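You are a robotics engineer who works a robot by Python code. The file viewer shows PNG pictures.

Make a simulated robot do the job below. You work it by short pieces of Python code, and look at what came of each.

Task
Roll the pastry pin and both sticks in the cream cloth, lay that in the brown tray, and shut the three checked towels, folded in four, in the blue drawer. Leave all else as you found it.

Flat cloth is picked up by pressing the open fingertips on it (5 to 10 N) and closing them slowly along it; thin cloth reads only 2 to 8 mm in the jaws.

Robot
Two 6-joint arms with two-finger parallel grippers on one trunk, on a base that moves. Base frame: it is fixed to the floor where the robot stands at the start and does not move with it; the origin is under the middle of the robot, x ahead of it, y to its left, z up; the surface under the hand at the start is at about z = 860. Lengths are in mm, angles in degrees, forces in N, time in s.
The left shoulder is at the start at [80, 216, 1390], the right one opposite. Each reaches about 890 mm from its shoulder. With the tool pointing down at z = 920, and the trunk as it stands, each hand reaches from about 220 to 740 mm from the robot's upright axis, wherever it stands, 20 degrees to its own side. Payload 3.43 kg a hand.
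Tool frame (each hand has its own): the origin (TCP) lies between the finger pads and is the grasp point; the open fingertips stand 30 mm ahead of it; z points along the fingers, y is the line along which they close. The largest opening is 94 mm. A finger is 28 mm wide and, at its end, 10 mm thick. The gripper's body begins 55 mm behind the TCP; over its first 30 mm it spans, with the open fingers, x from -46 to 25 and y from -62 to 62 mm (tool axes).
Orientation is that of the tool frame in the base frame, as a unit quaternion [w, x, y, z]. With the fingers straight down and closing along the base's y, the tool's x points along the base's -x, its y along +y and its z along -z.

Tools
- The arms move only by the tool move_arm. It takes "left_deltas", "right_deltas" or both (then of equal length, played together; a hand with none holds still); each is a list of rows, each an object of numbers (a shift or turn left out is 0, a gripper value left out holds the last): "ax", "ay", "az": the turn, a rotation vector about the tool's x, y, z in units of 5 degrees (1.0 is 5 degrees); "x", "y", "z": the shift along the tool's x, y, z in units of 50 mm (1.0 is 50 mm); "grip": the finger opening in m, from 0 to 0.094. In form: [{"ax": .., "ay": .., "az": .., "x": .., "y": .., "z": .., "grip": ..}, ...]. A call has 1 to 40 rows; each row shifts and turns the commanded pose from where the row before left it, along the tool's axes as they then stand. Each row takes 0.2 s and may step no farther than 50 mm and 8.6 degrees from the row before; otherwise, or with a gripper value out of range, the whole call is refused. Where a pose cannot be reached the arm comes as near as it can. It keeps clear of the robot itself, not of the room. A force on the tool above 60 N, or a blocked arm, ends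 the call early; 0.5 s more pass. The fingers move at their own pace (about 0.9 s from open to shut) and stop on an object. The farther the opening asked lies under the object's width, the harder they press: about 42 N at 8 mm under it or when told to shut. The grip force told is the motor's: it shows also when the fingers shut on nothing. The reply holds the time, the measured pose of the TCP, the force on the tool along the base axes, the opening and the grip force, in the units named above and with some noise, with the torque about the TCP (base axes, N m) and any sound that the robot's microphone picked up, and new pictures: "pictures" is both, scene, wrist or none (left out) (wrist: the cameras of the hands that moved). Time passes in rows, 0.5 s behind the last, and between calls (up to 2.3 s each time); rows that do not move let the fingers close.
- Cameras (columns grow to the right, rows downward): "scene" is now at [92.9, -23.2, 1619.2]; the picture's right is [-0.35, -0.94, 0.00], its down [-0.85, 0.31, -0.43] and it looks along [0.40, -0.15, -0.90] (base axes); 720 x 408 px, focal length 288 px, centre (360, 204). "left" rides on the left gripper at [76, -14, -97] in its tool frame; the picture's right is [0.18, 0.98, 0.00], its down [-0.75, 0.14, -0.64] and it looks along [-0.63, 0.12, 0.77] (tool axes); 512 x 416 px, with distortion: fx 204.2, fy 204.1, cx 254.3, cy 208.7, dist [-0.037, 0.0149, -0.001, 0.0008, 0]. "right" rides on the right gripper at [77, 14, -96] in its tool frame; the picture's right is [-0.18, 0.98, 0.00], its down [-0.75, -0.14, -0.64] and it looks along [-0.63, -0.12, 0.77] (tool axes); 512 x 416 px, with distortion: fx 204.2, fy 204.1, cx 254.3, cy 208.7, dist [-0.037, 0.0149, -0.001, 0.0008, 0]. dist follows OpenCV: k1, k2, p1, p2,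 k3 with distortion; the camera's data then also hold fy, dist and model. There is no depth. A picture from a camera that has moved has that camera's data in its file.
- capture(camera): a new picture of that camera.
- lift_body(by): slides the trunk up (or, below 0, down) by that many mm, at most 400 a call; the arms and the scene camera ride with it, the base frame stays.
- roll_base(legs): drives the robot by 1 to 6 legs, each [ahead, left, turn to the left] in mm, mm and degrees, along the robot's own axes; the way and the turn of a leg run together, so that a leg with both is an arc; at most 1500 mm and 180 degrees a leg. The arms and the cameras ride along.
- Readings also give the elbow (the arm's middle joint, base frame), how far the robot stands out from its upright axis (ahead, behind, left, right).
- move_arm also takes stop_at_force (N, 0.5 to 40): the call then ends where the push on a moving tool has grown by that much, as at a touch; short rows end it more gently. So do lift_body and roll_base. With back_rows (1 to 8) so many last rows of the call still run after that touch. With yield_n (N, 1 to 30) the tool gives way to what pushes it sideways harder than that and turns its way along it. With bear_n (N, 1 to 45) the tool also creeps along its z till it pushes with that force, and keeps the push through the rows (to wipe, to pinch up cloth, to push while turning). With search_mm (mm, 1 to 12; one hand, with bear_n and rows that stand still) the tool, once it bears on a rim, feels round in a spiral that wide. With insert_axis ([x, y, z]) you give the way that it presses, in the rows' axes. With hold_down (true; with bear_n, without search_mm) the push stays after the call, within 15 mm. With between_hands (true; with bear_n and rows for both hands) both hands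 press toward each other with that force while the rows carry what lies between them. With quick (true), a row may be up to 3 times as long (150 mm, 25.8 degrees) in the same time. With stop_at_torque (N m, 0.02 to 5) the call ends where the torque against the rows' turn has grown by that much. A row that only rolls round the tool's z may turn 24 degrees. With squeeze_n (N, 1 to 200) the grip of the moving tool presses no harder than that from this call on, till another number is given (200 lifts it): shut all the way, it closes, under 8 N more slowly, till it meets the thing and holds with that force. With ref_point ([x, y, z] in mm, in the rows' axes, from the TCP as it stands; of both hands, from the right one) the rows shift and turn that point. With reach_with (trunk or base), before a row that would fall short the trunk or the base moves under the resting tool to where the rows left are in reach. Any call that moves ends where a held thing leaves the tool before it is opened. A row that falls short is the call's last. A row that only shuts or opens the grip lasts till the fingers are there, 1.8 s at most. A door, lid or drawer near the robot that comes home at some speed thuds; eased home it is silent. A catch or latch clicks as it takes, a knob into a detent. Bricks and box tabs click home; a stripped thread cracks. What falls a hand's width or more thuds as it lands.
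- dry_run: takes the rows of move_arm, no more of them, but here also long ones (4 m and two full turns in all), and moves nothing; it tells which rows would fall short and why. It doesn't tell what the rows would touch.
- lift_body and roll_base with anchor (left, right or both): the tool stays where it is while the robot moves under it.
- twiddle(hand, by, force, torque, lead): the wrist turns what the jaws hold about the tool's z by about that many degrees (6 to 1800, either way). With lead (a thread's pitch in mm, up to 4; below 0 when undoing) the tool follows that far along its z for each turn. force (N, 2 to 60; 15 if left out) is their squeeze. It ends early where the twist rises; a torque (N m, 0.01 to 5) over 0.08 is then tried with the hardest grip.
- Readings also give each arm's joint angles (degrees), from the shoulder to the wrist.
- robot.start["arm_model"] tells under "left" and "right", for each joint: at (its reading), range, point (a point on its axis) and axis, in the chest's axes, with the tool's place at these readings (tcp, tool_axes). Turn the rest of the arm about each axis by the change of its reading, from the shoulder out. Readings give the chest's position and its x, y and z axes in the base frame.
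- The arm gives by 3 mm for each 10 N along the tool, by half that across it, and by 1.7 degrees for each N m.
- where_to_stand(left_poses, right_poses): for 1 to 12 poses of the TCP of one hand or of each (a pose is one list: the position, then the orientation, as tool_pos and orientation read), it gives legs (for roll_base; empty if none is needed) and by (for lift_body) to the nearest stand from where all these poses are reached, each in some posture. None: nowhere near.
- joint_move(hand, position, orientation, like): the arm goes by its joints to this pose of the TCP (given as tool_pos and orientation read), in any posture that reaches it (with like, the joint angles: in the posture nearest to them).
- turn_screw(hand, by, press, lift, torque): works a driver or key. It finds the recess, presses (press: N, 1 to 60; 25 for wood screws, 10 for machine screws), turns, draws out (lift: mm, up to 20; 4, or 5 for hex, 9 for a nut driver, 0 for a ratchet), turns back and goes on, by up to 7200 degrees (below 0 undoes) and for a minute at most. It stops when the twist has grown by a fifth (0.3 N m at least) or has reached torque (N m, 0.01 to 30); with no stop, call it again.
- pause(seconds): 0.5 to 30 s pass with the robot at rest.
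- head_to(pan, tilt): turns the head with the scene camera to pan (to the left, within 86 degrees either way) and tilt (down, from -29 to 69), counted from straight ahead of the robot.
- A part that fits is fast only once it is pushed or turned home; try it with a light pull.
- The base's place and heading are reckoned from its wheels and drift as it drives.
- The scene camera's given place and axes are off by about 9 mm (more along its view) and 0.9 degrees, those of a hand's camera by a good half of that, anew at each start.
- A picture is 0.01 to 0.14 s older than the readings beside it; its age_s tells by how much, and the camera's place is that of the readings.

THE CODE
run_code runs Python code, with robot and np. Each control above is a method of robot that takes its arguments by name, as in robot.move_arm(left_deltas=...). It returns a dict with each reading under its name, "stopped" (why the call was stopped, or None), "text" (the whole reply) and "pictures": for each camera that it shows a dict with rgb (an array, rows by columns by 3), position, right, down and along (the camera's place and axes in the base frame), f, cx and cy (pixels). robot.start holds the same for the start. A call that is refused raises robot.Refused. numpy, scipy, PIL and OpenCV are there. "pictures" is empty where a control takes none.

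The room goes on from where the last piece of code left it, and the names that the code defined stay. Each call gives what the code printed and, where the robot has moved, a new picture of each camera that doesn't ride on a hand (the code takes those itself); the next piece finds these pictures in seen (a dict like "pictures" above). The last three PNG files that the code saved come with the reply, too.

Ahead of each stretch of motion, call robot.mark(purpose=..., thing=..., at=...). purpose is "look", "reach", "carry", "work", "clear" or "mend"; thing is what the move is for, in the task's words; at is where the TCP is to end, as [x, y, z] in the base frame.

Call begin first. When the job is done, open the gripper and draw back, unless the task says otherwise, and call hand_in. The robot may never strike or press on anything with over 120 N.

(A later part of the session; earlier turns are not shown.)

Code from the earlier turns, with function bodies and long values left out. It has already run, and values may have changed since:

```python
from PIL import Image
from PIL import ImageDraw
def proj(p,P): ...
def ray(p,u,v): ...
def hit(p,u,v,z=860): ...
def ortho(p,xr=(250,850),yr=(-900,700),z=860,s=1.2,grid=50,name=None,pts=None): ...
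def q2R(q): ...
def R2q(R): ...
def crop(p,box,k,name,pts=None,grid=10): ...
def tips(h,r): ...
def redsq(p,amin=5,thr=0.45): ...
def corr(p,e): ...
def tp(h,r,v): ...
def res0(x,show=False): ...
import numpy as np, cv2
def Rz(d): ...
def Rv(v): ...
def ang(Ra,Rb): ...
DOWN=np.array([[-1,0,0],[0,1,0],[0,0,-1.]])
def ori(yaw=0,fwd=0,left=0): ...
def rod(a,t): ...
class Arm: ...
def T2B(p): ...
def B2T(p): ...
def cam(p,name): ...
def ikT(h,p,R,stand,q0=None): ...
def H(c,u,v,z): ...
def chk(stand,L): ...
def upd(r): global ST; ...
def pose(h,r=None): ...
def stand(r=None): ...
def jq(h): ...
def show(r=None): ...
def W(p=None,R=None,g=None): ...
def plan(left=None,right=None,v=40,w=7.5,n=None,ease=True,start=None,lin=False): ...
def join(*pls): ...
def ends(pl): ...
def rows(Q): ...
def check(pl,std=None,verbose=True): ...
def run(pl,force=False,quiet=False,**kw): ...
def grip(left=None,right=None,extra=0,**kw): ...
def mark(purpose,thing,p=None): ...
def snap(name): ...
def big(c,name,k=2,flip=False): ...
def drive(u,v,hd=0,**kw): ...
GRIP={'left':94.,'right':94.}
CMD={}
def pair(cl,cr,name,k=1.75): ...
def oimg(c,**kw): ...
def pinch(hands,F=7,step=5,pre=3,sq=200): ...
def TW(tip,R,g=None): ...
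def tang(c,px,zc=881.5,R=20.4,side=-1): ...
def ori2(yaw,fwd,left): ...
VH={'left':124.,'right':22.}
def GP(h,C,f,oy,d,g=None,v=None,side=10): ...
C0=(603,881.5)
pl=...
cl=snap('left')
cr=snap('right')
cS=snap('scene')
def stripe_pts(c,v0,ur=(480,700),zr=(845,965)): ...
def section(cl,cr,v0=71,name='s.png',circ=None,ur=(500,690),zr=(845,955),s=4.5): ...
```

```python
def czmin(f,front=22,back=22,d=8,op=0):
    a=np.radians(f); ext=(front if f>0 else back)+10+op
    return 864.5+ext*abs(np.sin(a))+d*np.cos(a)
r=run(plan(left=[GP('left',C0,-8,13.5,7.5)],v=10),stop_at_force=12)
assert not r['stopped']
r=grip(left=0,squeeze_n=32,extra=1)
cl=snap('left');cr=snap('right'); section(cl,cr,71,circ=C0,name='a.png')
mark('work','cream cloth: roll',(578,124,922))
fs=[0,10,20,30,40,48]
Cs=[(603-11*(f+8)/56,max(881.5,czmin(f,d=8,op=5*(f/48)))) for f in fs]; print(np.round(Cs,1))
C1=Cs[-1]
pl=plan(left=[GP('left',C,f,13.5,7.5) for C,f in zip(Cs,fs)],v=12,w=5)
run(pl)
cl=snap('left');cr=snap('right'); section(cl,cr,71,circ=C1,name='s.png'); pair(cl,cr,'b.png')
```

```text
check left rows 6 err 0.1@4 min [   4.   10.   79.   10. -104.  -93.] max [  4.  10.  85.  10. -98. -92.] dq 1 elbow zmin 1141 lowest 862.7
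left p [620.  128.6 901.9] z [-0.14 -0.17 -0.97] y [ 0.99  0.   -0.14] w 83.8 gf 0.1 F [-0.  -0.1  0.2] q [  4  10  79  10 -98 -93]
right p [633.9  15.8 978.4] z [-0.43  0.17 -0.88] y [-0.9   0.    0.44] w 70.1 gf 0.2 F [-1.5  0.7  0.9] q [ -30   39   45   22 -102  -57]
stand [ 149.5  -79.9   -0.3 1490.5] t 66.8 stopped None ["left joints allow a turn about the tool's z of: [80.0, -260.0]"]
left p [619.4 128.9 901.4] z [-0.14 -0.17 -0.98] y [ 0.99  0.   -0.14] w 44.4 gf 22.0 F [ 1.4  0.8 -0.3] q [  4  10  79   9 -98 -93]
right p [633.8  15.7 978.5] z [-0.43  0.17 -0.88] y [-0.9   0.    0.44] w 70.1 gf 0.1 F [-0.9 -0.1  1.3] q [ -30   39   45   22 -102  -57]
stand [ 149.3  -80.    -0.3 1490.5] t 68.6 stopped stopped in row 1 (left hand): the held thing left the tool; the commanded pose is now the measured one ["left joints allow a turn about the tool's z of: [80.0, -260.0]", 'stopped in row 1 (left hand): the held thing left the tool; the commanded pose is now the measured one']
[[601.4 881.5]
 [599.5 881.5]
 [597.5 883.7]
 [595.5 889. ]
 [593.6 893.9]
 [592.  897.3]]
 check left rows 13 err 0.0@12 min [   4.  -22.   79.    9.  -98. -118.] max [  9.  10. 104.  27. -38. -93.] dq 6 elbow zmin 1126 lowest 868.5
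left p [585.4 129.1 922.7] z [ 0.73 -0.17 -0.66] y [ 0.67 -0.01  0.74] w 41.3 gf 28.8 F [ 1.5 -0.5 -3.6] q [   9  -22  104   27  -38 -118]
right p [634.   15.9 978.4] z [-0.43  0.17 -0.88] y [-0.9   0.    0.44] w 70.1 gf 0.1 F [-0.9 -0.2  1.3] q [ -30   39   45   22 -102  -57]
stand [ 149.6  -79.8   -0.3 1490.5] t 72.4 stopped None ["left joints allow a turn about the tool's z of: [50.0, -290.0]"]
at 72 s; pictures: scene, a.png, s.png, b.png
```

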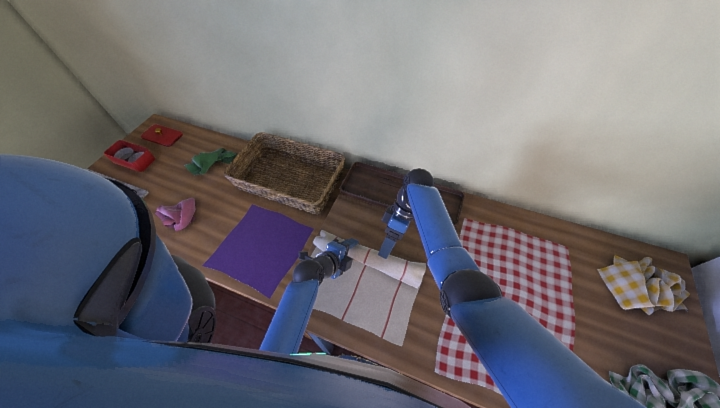

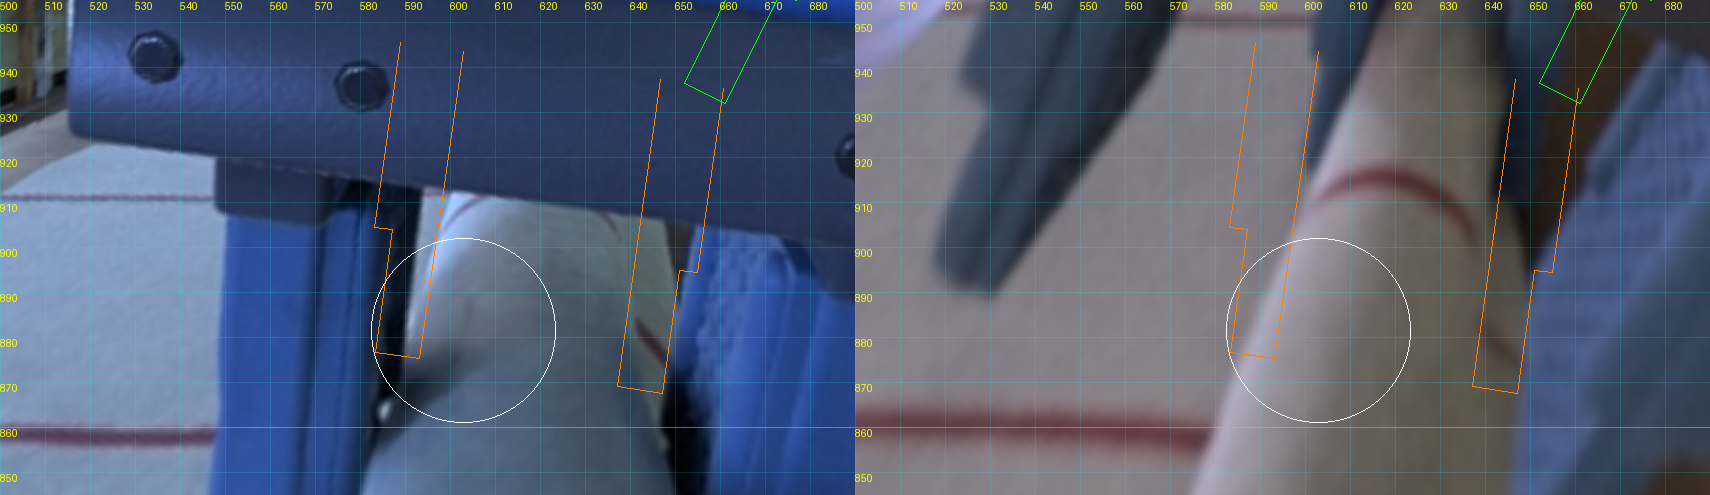

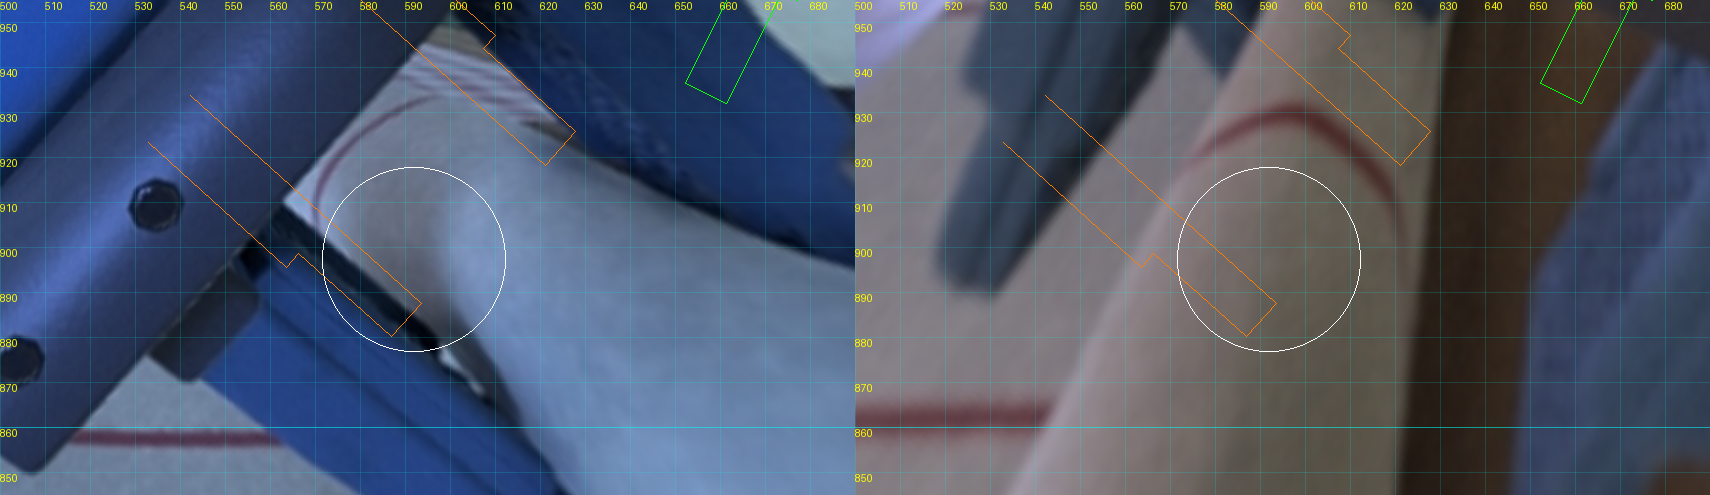

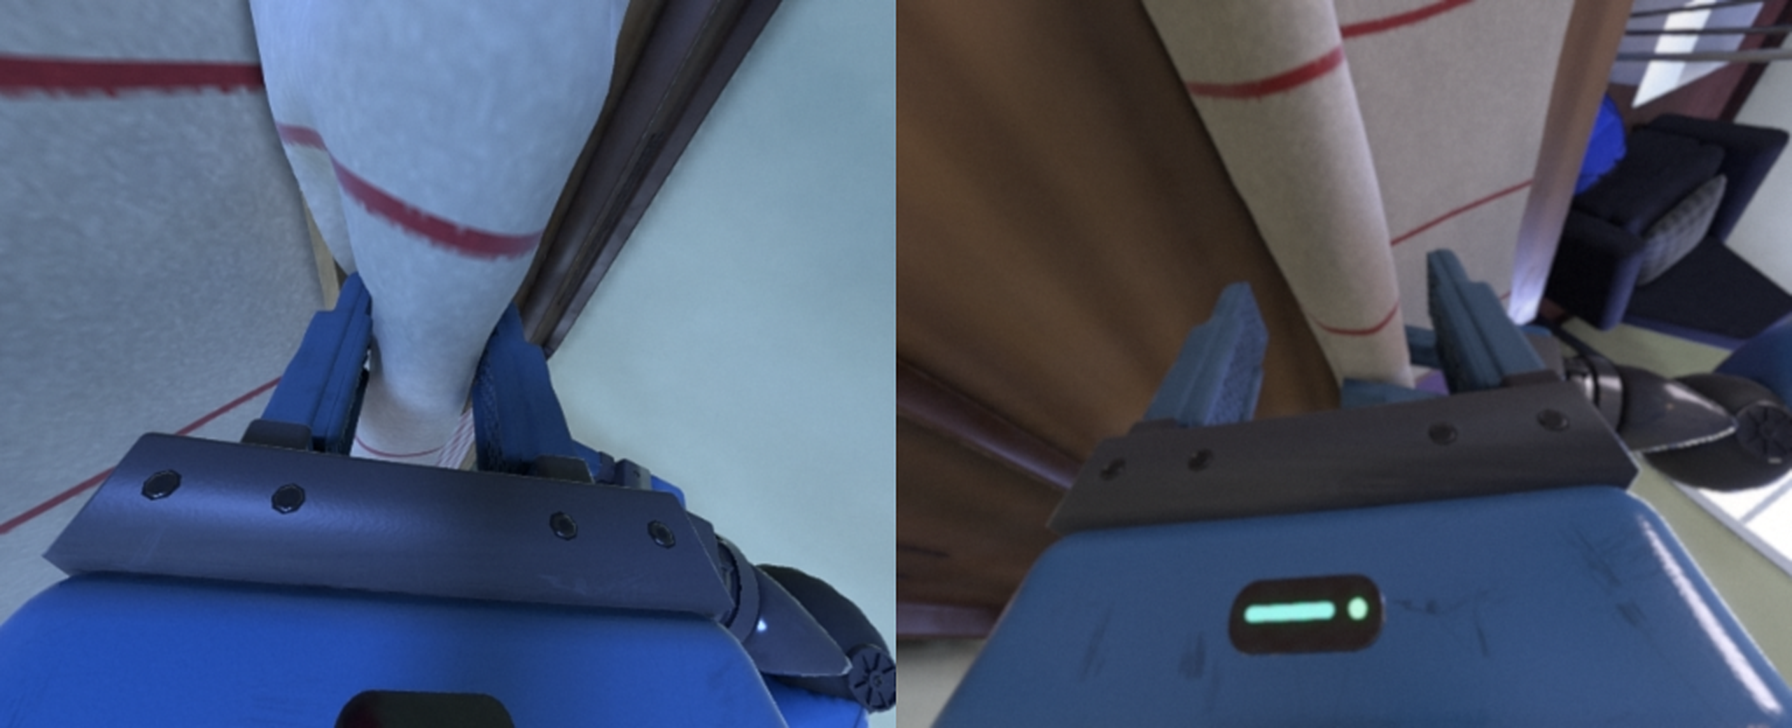

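```python
def enh(c,box,k,name,gamma=0.7,pts=None,grid=20):
    d=dict(c); im=c['rgb'].astype(float); x0,y0,x1,y1=box
    ref=np.percentile(im[y0:y1,x0:x1].reshape(-1,3),97,axis=0)
    d['rgb']=(np.clip(im/ref*0.95,0,1)**gamma*255).astype(np.uint8)
    return crop(d,box,k,name,pts=pts,grid=grid)
enh(cl,(120,0,380,280),4,'a.png',1.0)
cS=snap('scene'); enh(cS,(290,215,445,320),9,'b.png',1.0,grid=10)
for px in [(176,135),(181,150),(186,175),(193,172),(199,158)]:
    print(px,hit(cl,*px,875).round(0),hit(cl,*px,861).round(0))
print(cl['position'],cS['position'])
```

```text
(176, 135) [576. 152. 875.] [583. 142. 861.]
(181, 150) [578. 141. 875.] [586. 130. 861.]
(186, 175) [580. 121. 875.] [588. 106. 861.]
(193, 172) [585. 121. 875.] [594. 106. 861.]
(199, 158) [590. 131. 875.] [600. 117. 861.]
[524.44841817 217.70730871 967.54707925] [ 249.49180681  -48.66982604 1731.58197045]
at 73 s; pictures: a.png, b.png
```

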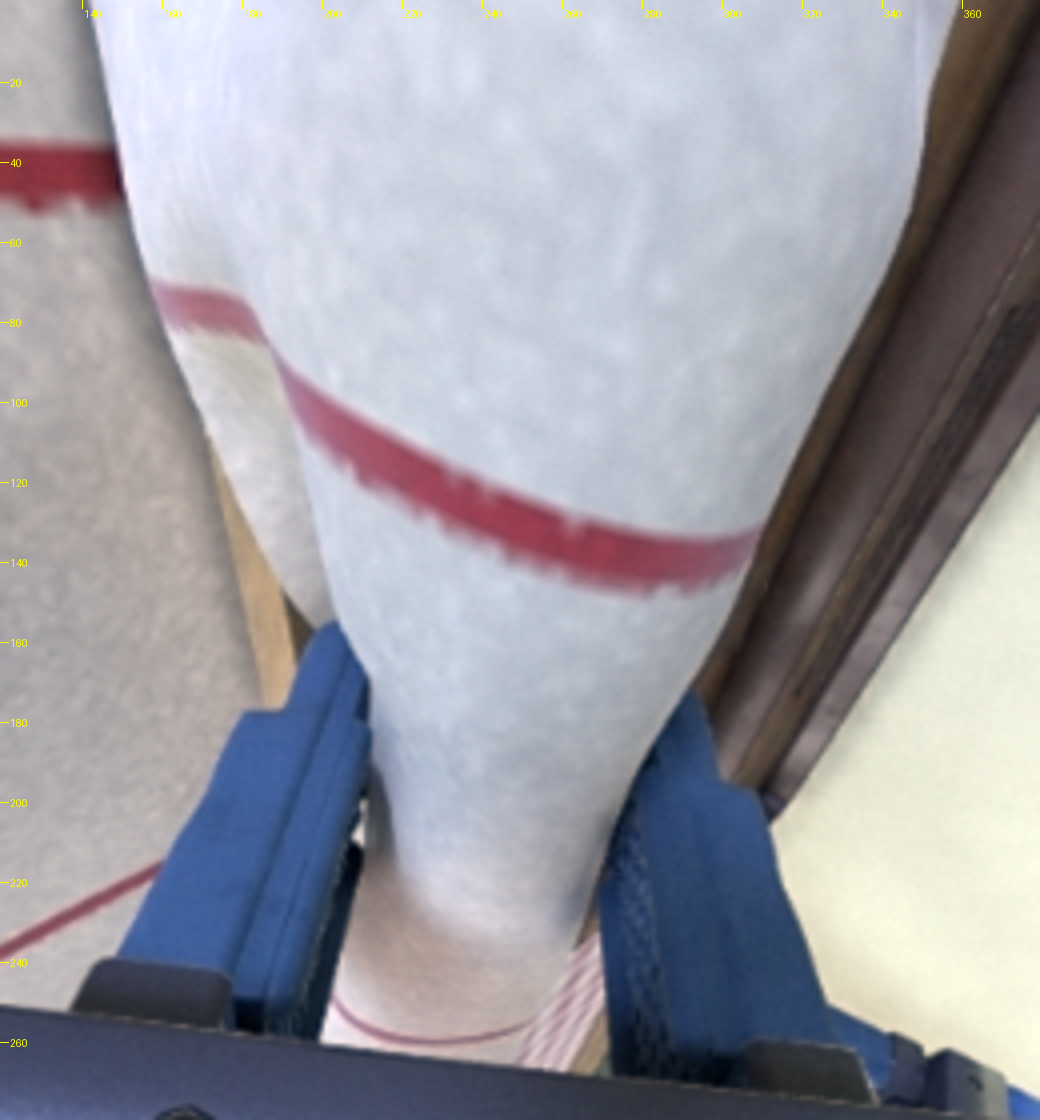

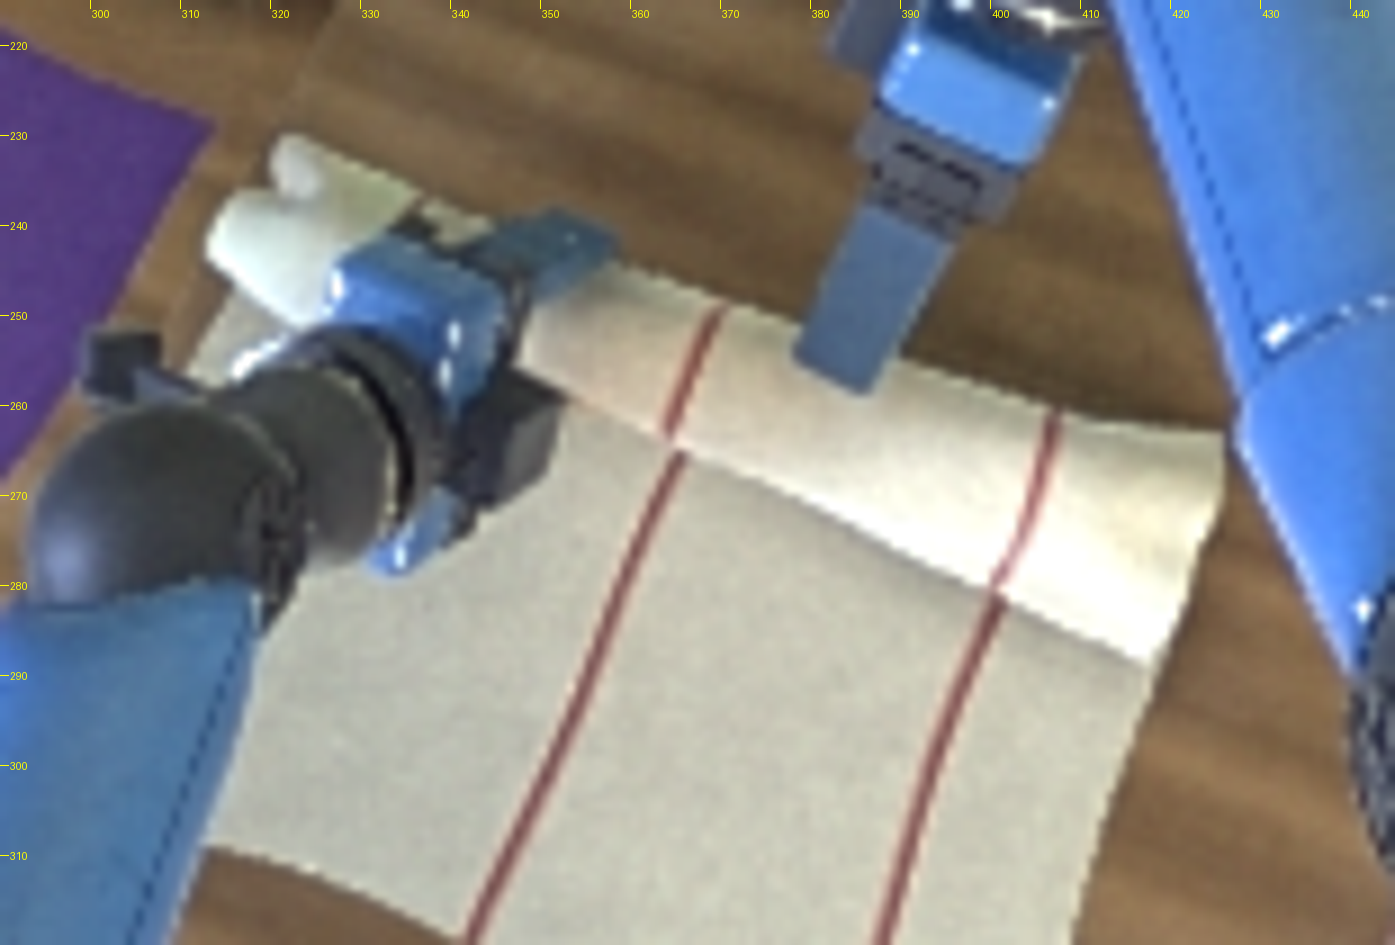

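```python
mark('mend','pastry pin: set it in front of the sticks',(547,129,893))
wp=[((579,916),26),((566,908),6),((554,892),0),((548,886),0)]
run(plan(left=[GP('left',C,f,0,20) for C,f in wp],v=12,w=5))
cl=snap('left');cr=snap('right'); section(cl,cr,71,circ=(548,886),name='s.png',ur=(480,670)); pair(cl,cr,'b.png')
cS=snap('scene'); _=ortho(cS,xr=(340,720),yr=(-150,300),s=2.5,z=861,name='o.png')
```

```text
check left rows 13 err 0.1@12 min [   6.  -22.   97.   10.  -93. -118.] max [  9.  -5. 108.  27. -38. -95.] dq 6 elbow zmin 1126 lowest 863.7
left p [552.8 128.8 906.3] z [ 0.04 -0.18 -0.98] y [1.   0.01 0.04] w 41.3 gf 28.5 F [ 7.1 -0.7 22.7] q [  6  -6  99  11 -92 -95]
right p [633.   14.9 978.7] z [-0.43  0.17 -0.88] y [-0.9   0.    0.44] w 70.1 gf 0.0 F [-0.2  0.4  1.2] q [ -30   39   45   22 -101  -57]
stand [ 148.   -81.1   -0.4 1490.7] t 75.6 stopped None ["left joints allow a turn about the tool's z of: [70.0, -260.0]"]
at 76 s; pictures: scene, s.png, b.png, o.png
```

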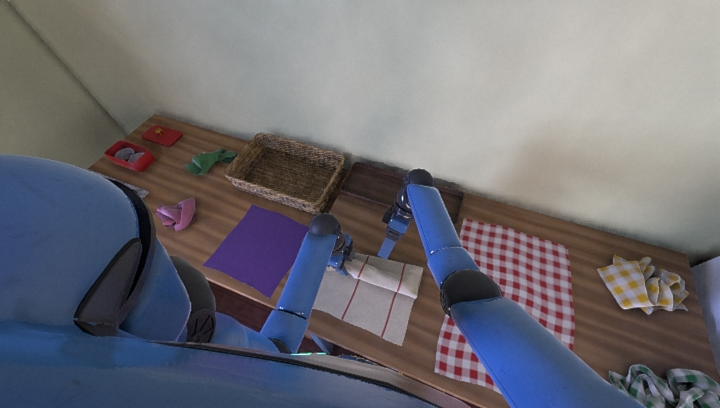

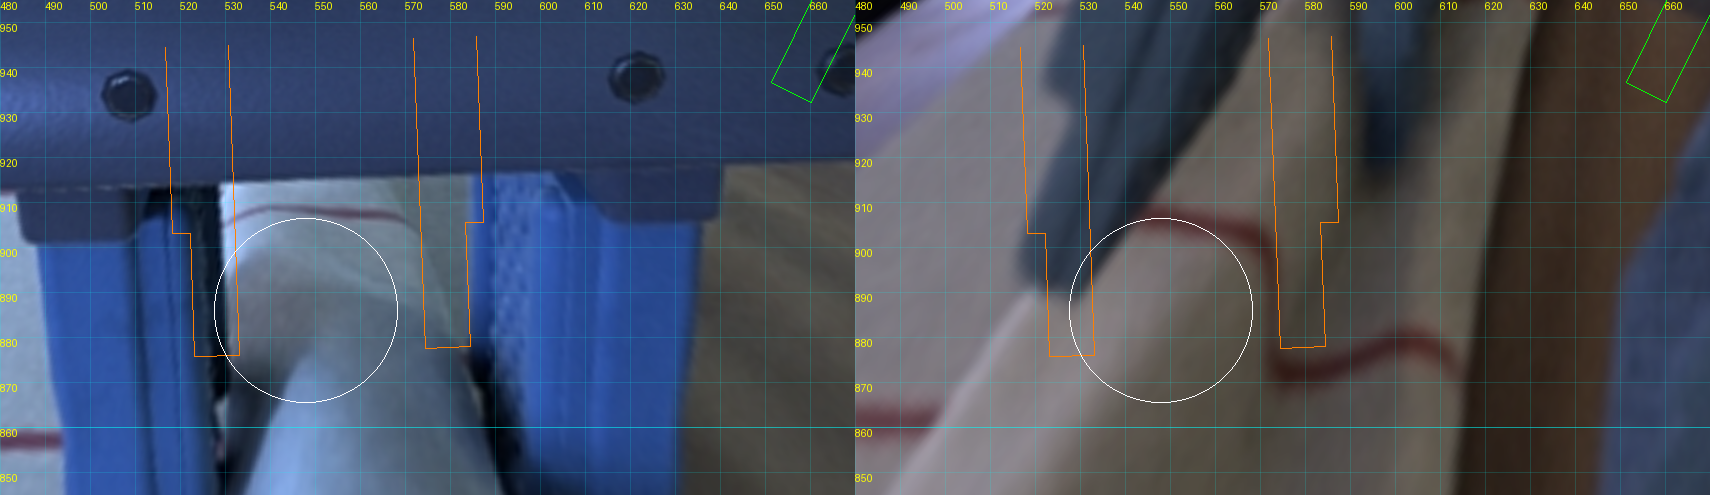

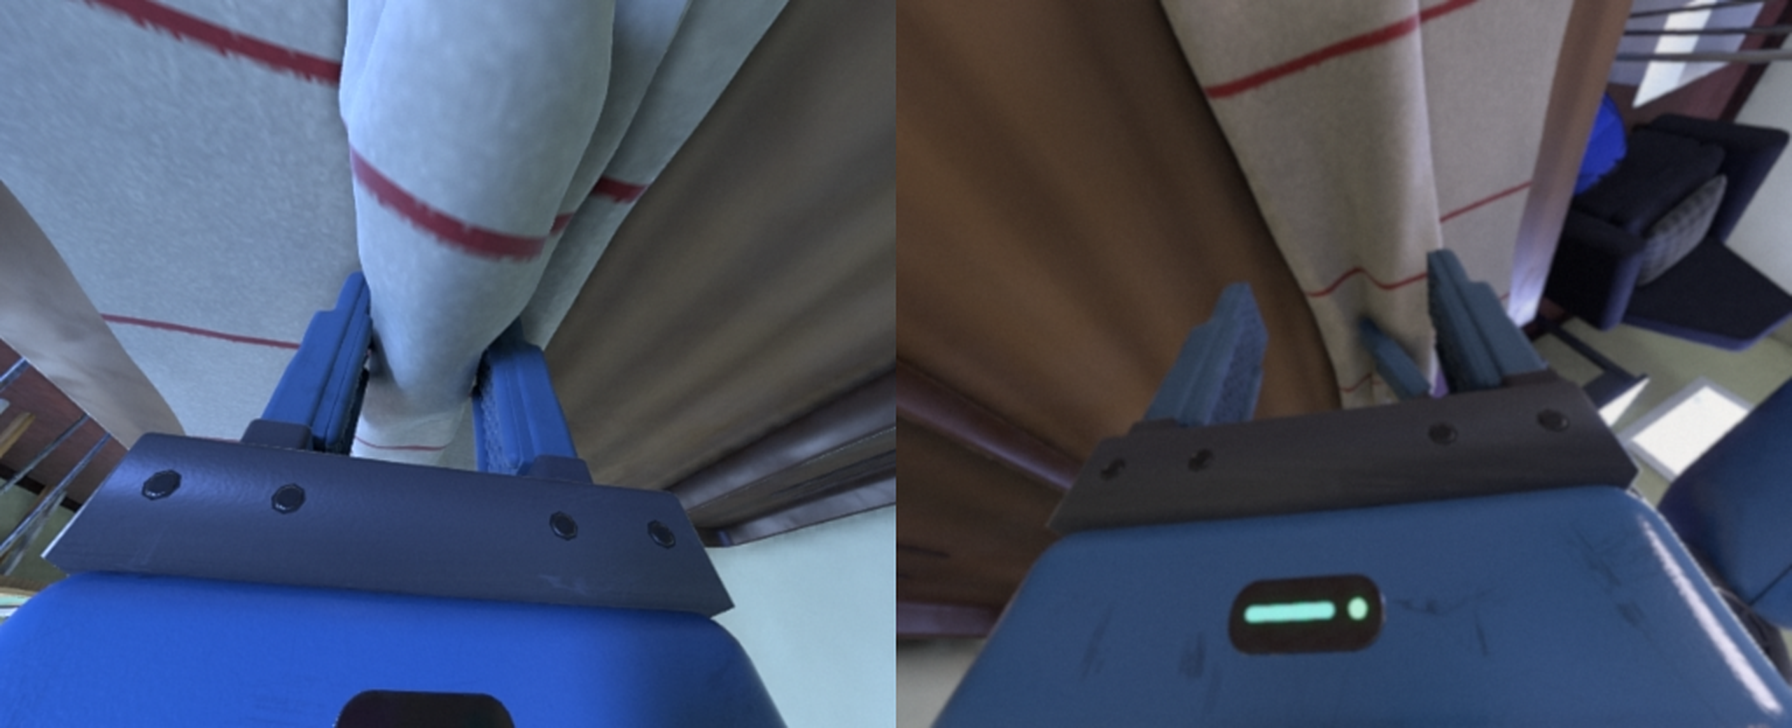

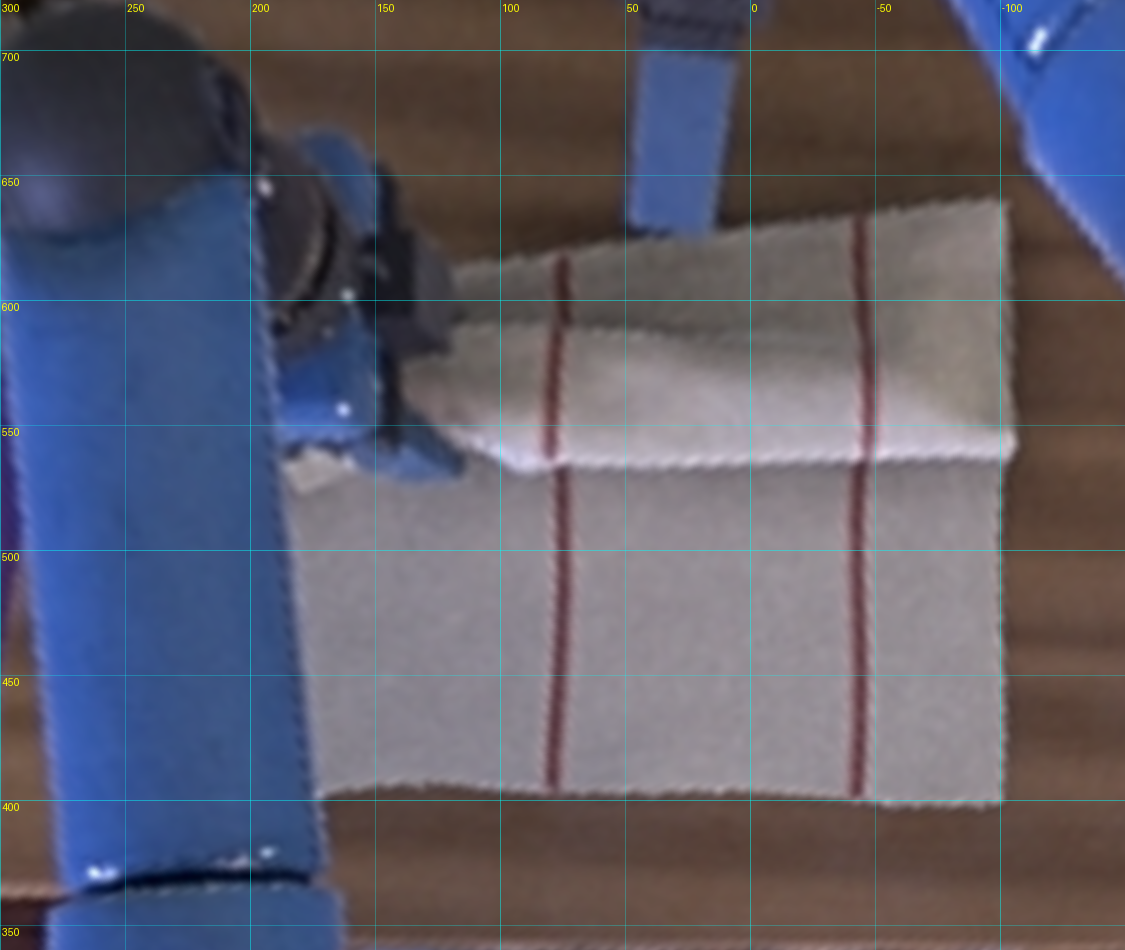

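```python
mark('mend','pastry pin: let it down in front of the sticks',(545,129,909))
run(plan(left=[GP('left',(549,899),0,0,20),GP('left',(544,899.5),-2,0,20)],start=CMD,n=4),quiet=True); show()
grip(left=50)
mark('reach','both sticks, through the cloth',(598,73,895))
p,R=pose('left')
pl=plan(left=[W(p-30*R[:,2]),W((596,78,938),ori(-90+7,0),38)],
        right=[W((632,0,990)),W((640,-95,985),ori2(90,-5,10),70)],v=22)
run(pl)
cl=snap('left');cr=snap('right'); section(cl,cr,74,circ=(546,881.5),name='s.png',ur=(480,670)); pair(cl,cr,'b.png')
cS=snap('scene'); 
Image.fromarray(np.hstack([oimg(cS,xr=(380,700),yr=(-150,300),s=2,z=875),oimg(cl,xr=(480,680),yr=(-60,220),s=3.2,z=876,grid=20)])).save('o.png')
```

```text
left p [543.8 129.2 908.8] z [-0.03 -0.18 -0.98] y [ 1.    0.01 -0.03] w 41.3 gf 28.8 F [ 1.4 -0.8  0.4] q [  6  -6 100  10 -96 -94]
right p [634.   15.7 978.5] z [-0.43  0.17 -0.88] y [-0.9   0.    0.44] w 70.1 gf 0.0 F [0.1 0.4 1.6] q [ -30   39   45   22 -102  -57]
stand [ 149.6  -80.1   -0.4 1490.5] t 77.3 stopped None ["left joints allow a turn about the tool's z of: [70.0, -260.0]"]
left p [543.5 129.3 908.4] z [-0.03 -0.18 -0.98] y [ 1.   -0.   -0.03] w 49.7 gf 0.1 F [-0.2 -1.2  2.8] q [  6  -6  99  10 -97 -94]
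right p [633.9  15.8 978.5] z [-0.43  0.17 -0.88] y [-0.9   0.    0.44] w 70.1 gf 0.0 F [-0.   0.4  1.5] q [ -30   39   45   22 -102  -57]
stand [ 149.4  -79.9   -0.3 1490.5] t 78.7 stopped None ["left joints allow a turn about the tool's z of: [70.0, -260.0]"]
 check left rows 8 err 0.2@1 min [  -9.   -6.   97.   -0. -102.  -95.] max [  7.   2. 104.  10. -97. -74.] dq 5 elbow zmin 1126 lowest 875.4
 check right rows 8 err 0.1@1 min [ -30.   17.   45.   11. -108.  -66.] max [ -21.   39.   85.   22. -101.  -57.] dq 8 elbow zmin 1155 lowest 930.1
left p [596.3  78.6 938. ] z [-0.  0. -1.] y [ 0.99  0.13 -0.  ] w 37.7 gf 0.2 F [-2.1  0.7  0.7] q [ -8   2  97   0 -99 -74]
right p [639.7 -94.8 984.7] z [-0.09  0.18 -0.98] y [-1.    0.    0.09] w 70.1 gf 0.0 F [0.7 0.8 0.8] q [ -21   17   85   12 -103  -66]
stand [ 149.6  -79.5   -0.3 1490.5] t 81.0 stopped None ["left joints allow a turn about the tool's z of: [90.0, -240.0]", "right joints allow a turn about the tool's z of: [230.0, -100.0]"]
at 81 s; pictures: scene, s.png, b.png, o.png
```

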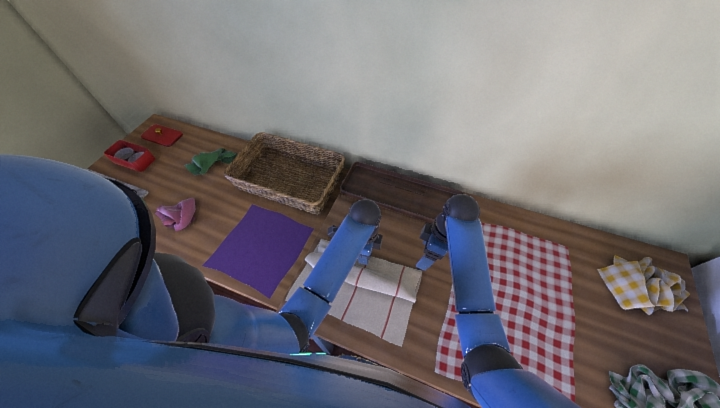

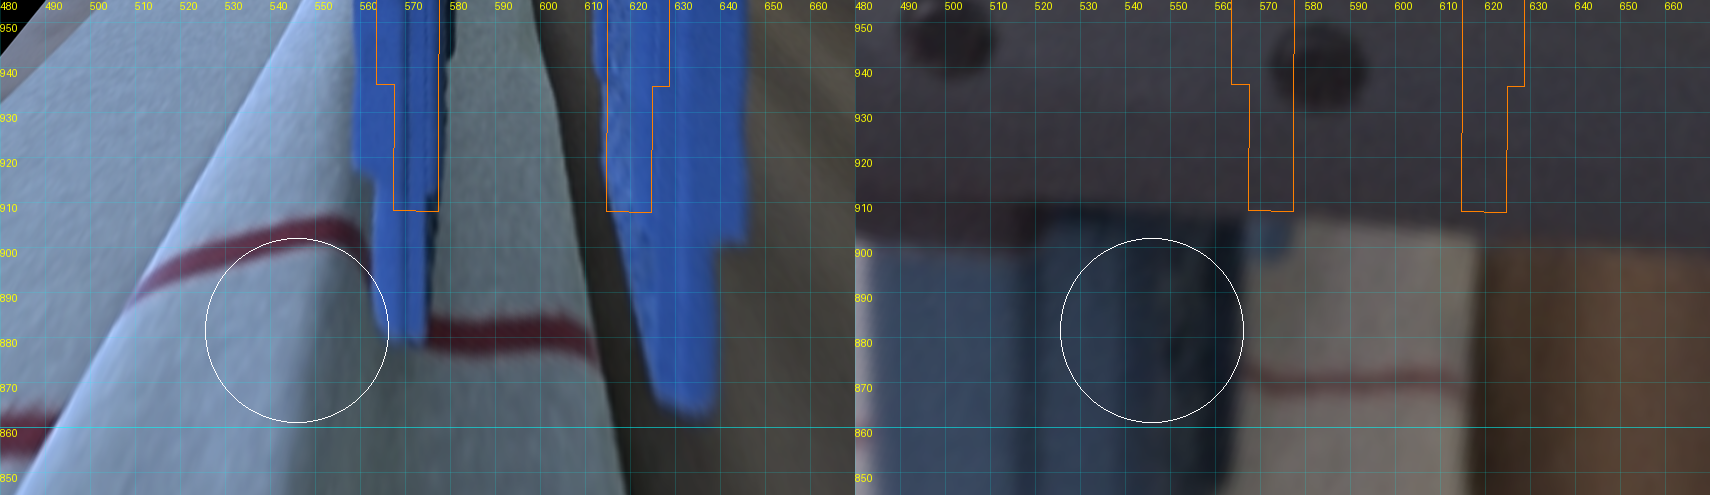

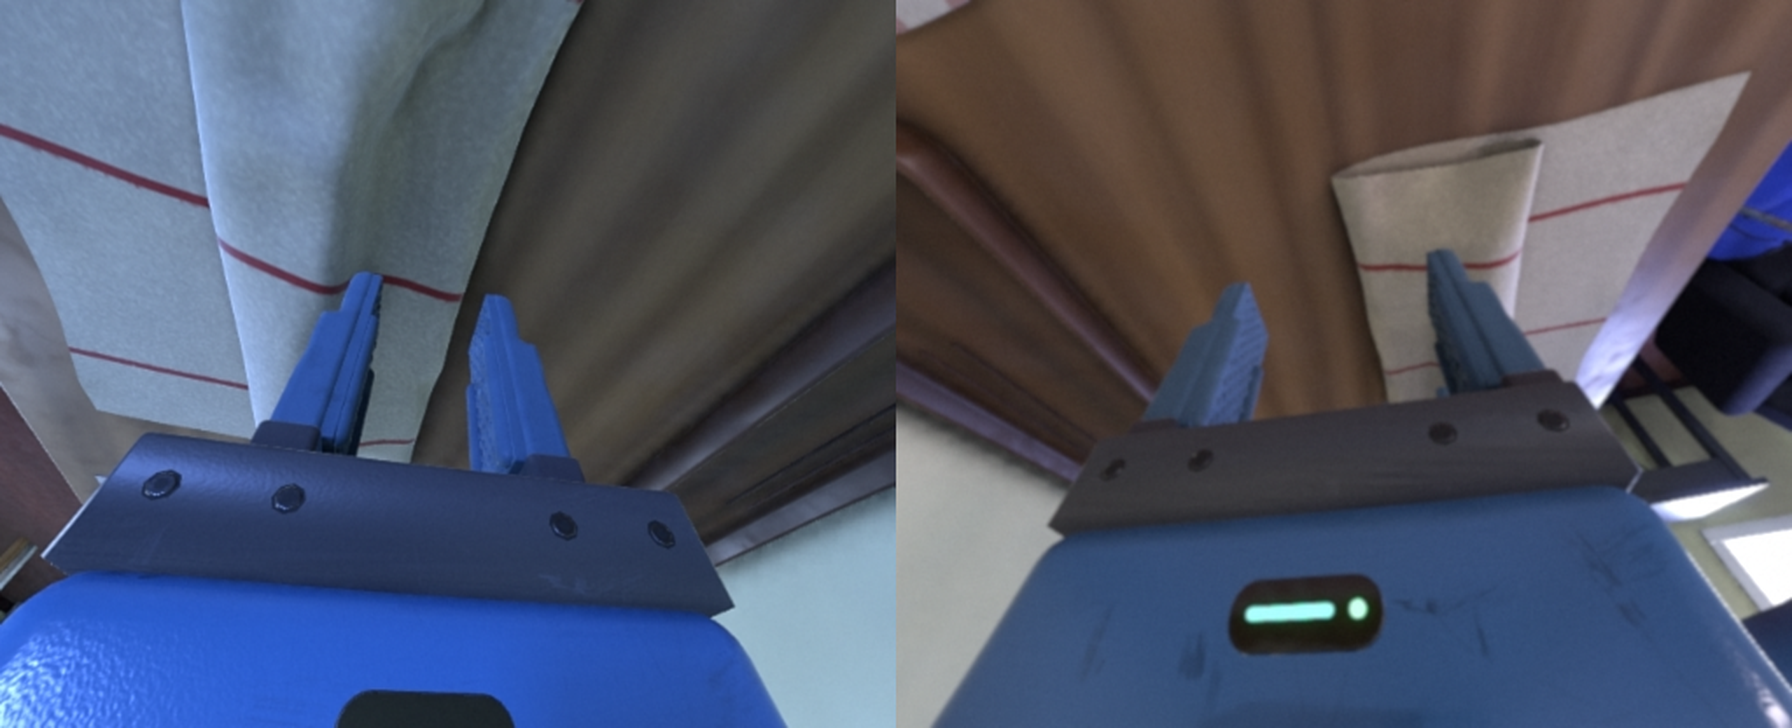

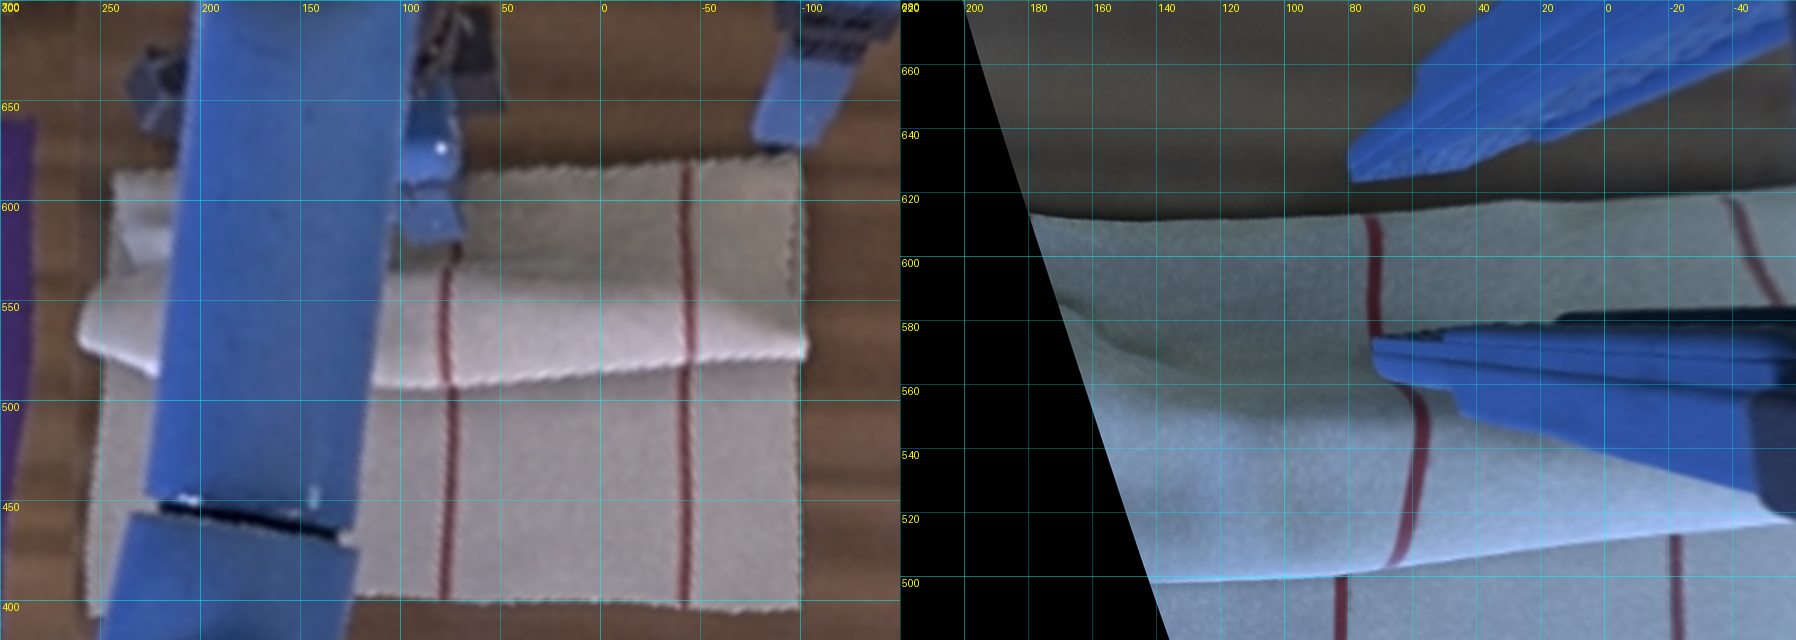

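```python
Rs=ori(-90+3,0)
run(plan(left=[W((593,76,930),Rs,50)],n=4),quiet=True)
r=run(plan(left=[W((592,76,895),Rs)],v=6),stop_at_force=9)
cl=snap('left');cr=snap('right'); section(cl,cr,74,circ=(540,881.5),name='s.png',ur=(480,670)); pair(cl,cr,'b.png')
```

```text
check left rows 8 err 0.1@6 min [ -9.   2.  90.  -0. -97. -78.] max [ -9.   2.  96.   0. -91. -78.] dq 1 elbow zmin 1129 lowest 865.0
left p [592.3  75.9 895.8] z [ 0. -0. -1.] y [1.   0.05 0.  ] w 50.4 gf 0.1 F [1.5 0.6 4.4] q [ -9   2  90   0 -91 -78]
right p [639.8 -95.  984.7] z [-0.09  0.17 -0.98] y [-1.   -0.    0.09] w 70.1 gf 0.1 F [0.7 0.6 0.8] q [ -21   17   85   12 -103  -66]
stand [ 149.5  -80.    -0.3 1490.5] t 84.5 stopped None ["left joints allow a turn about the tool's z of: [90.0, -250.0]"]
at 85 s; pictures: scene, s.png, b.png
```

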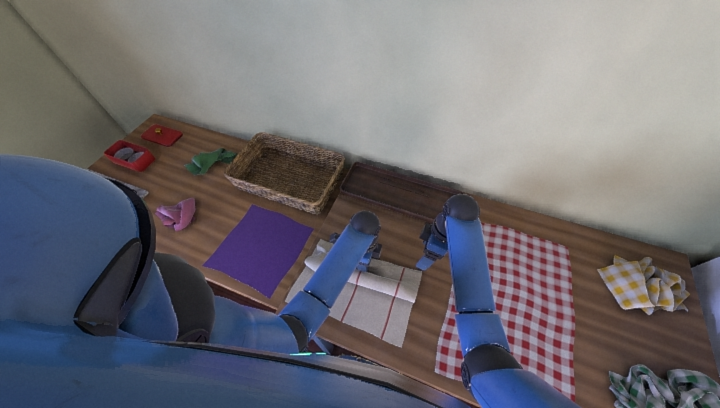

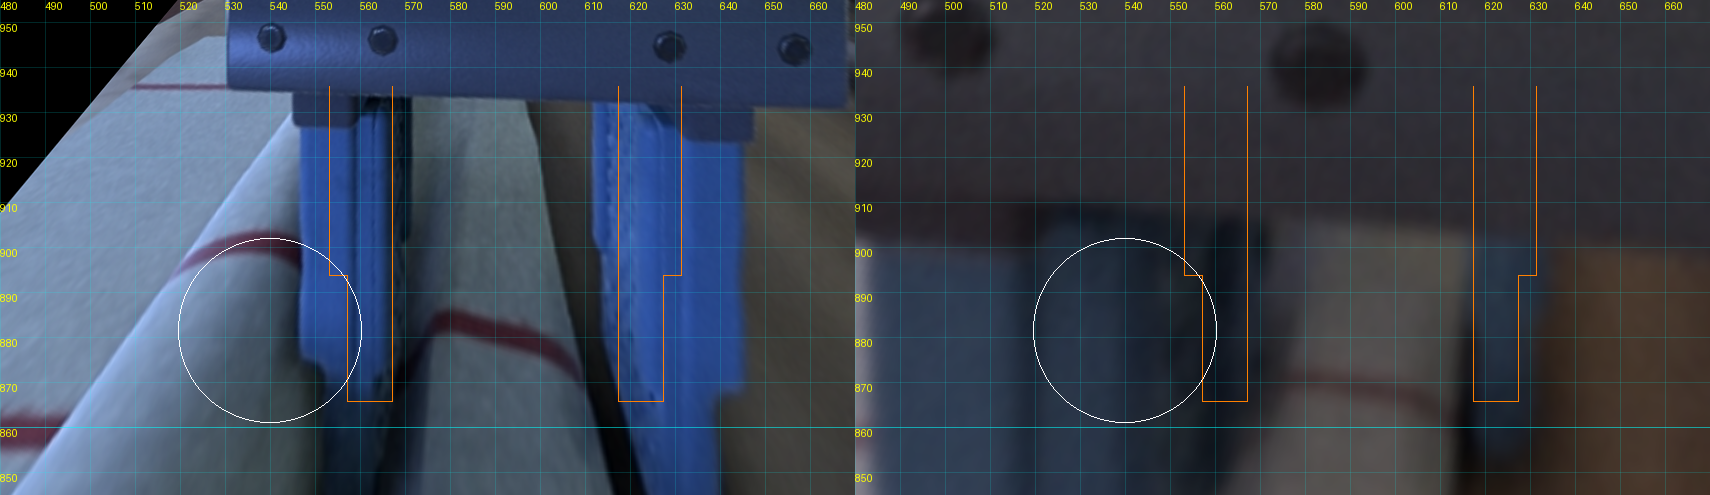

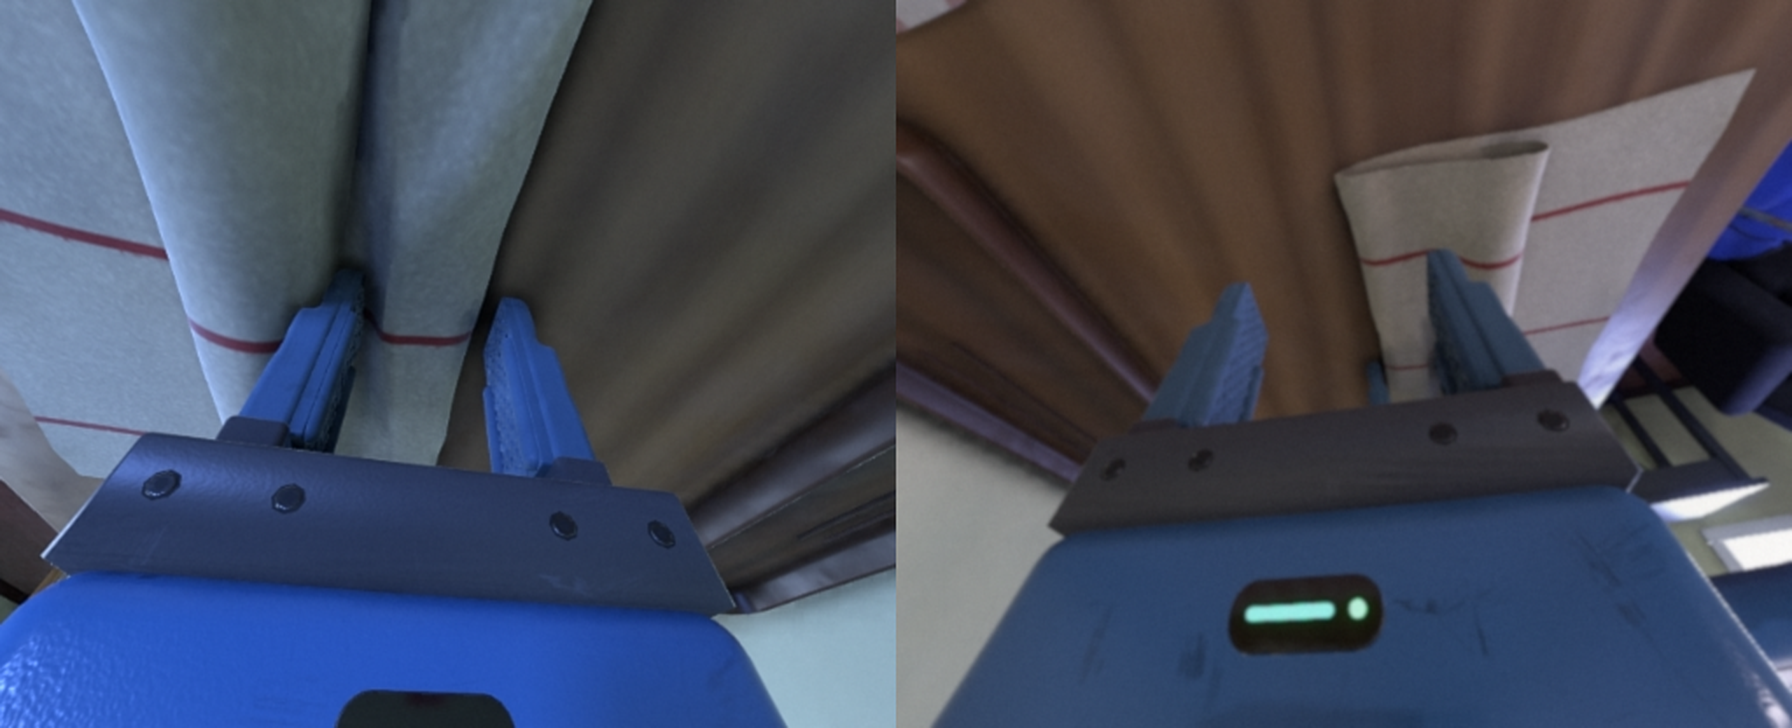

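```python
run(plan(left=[W((590.5,76,894.3),Rs)],n=1,ease=False),quiet=True)
r=upd(robot.move_arm(left_deltas=[{'grip':0.040},{'grip':0.033},{'grip':0.0},{'x':0.0}],squeeze_n=28)); GRIP['left']=0; show()
cl=snap('left');cr=snap('right'); pair(cl,cr,'b.png')
```

```text
left p [589.4  75.8 894.1] z [-0.01  0.01 -1.  ] y [ 1.    0.06 -0.01] w 25.2 gf 25.4 F [0.6 0.3 4.3] q [ -9   2  90   0 -92 -77]
right p [638.8 -94.8 985.2] z [-0.09  0.18 -0.98] y [-1.    0.    0.09] w 70.1 gf 0.1 F [ 0.7 -0.   0.4] q [ -21   17   85   12 -103  -66]
stand [ 148.1  -79.9   -0.3 1490.5] t 87.3 stopped None ["left joints allow a turn about the tool's z of: [90.0, -250.0]"]
at 87 s; pictures: scene, b.png
```

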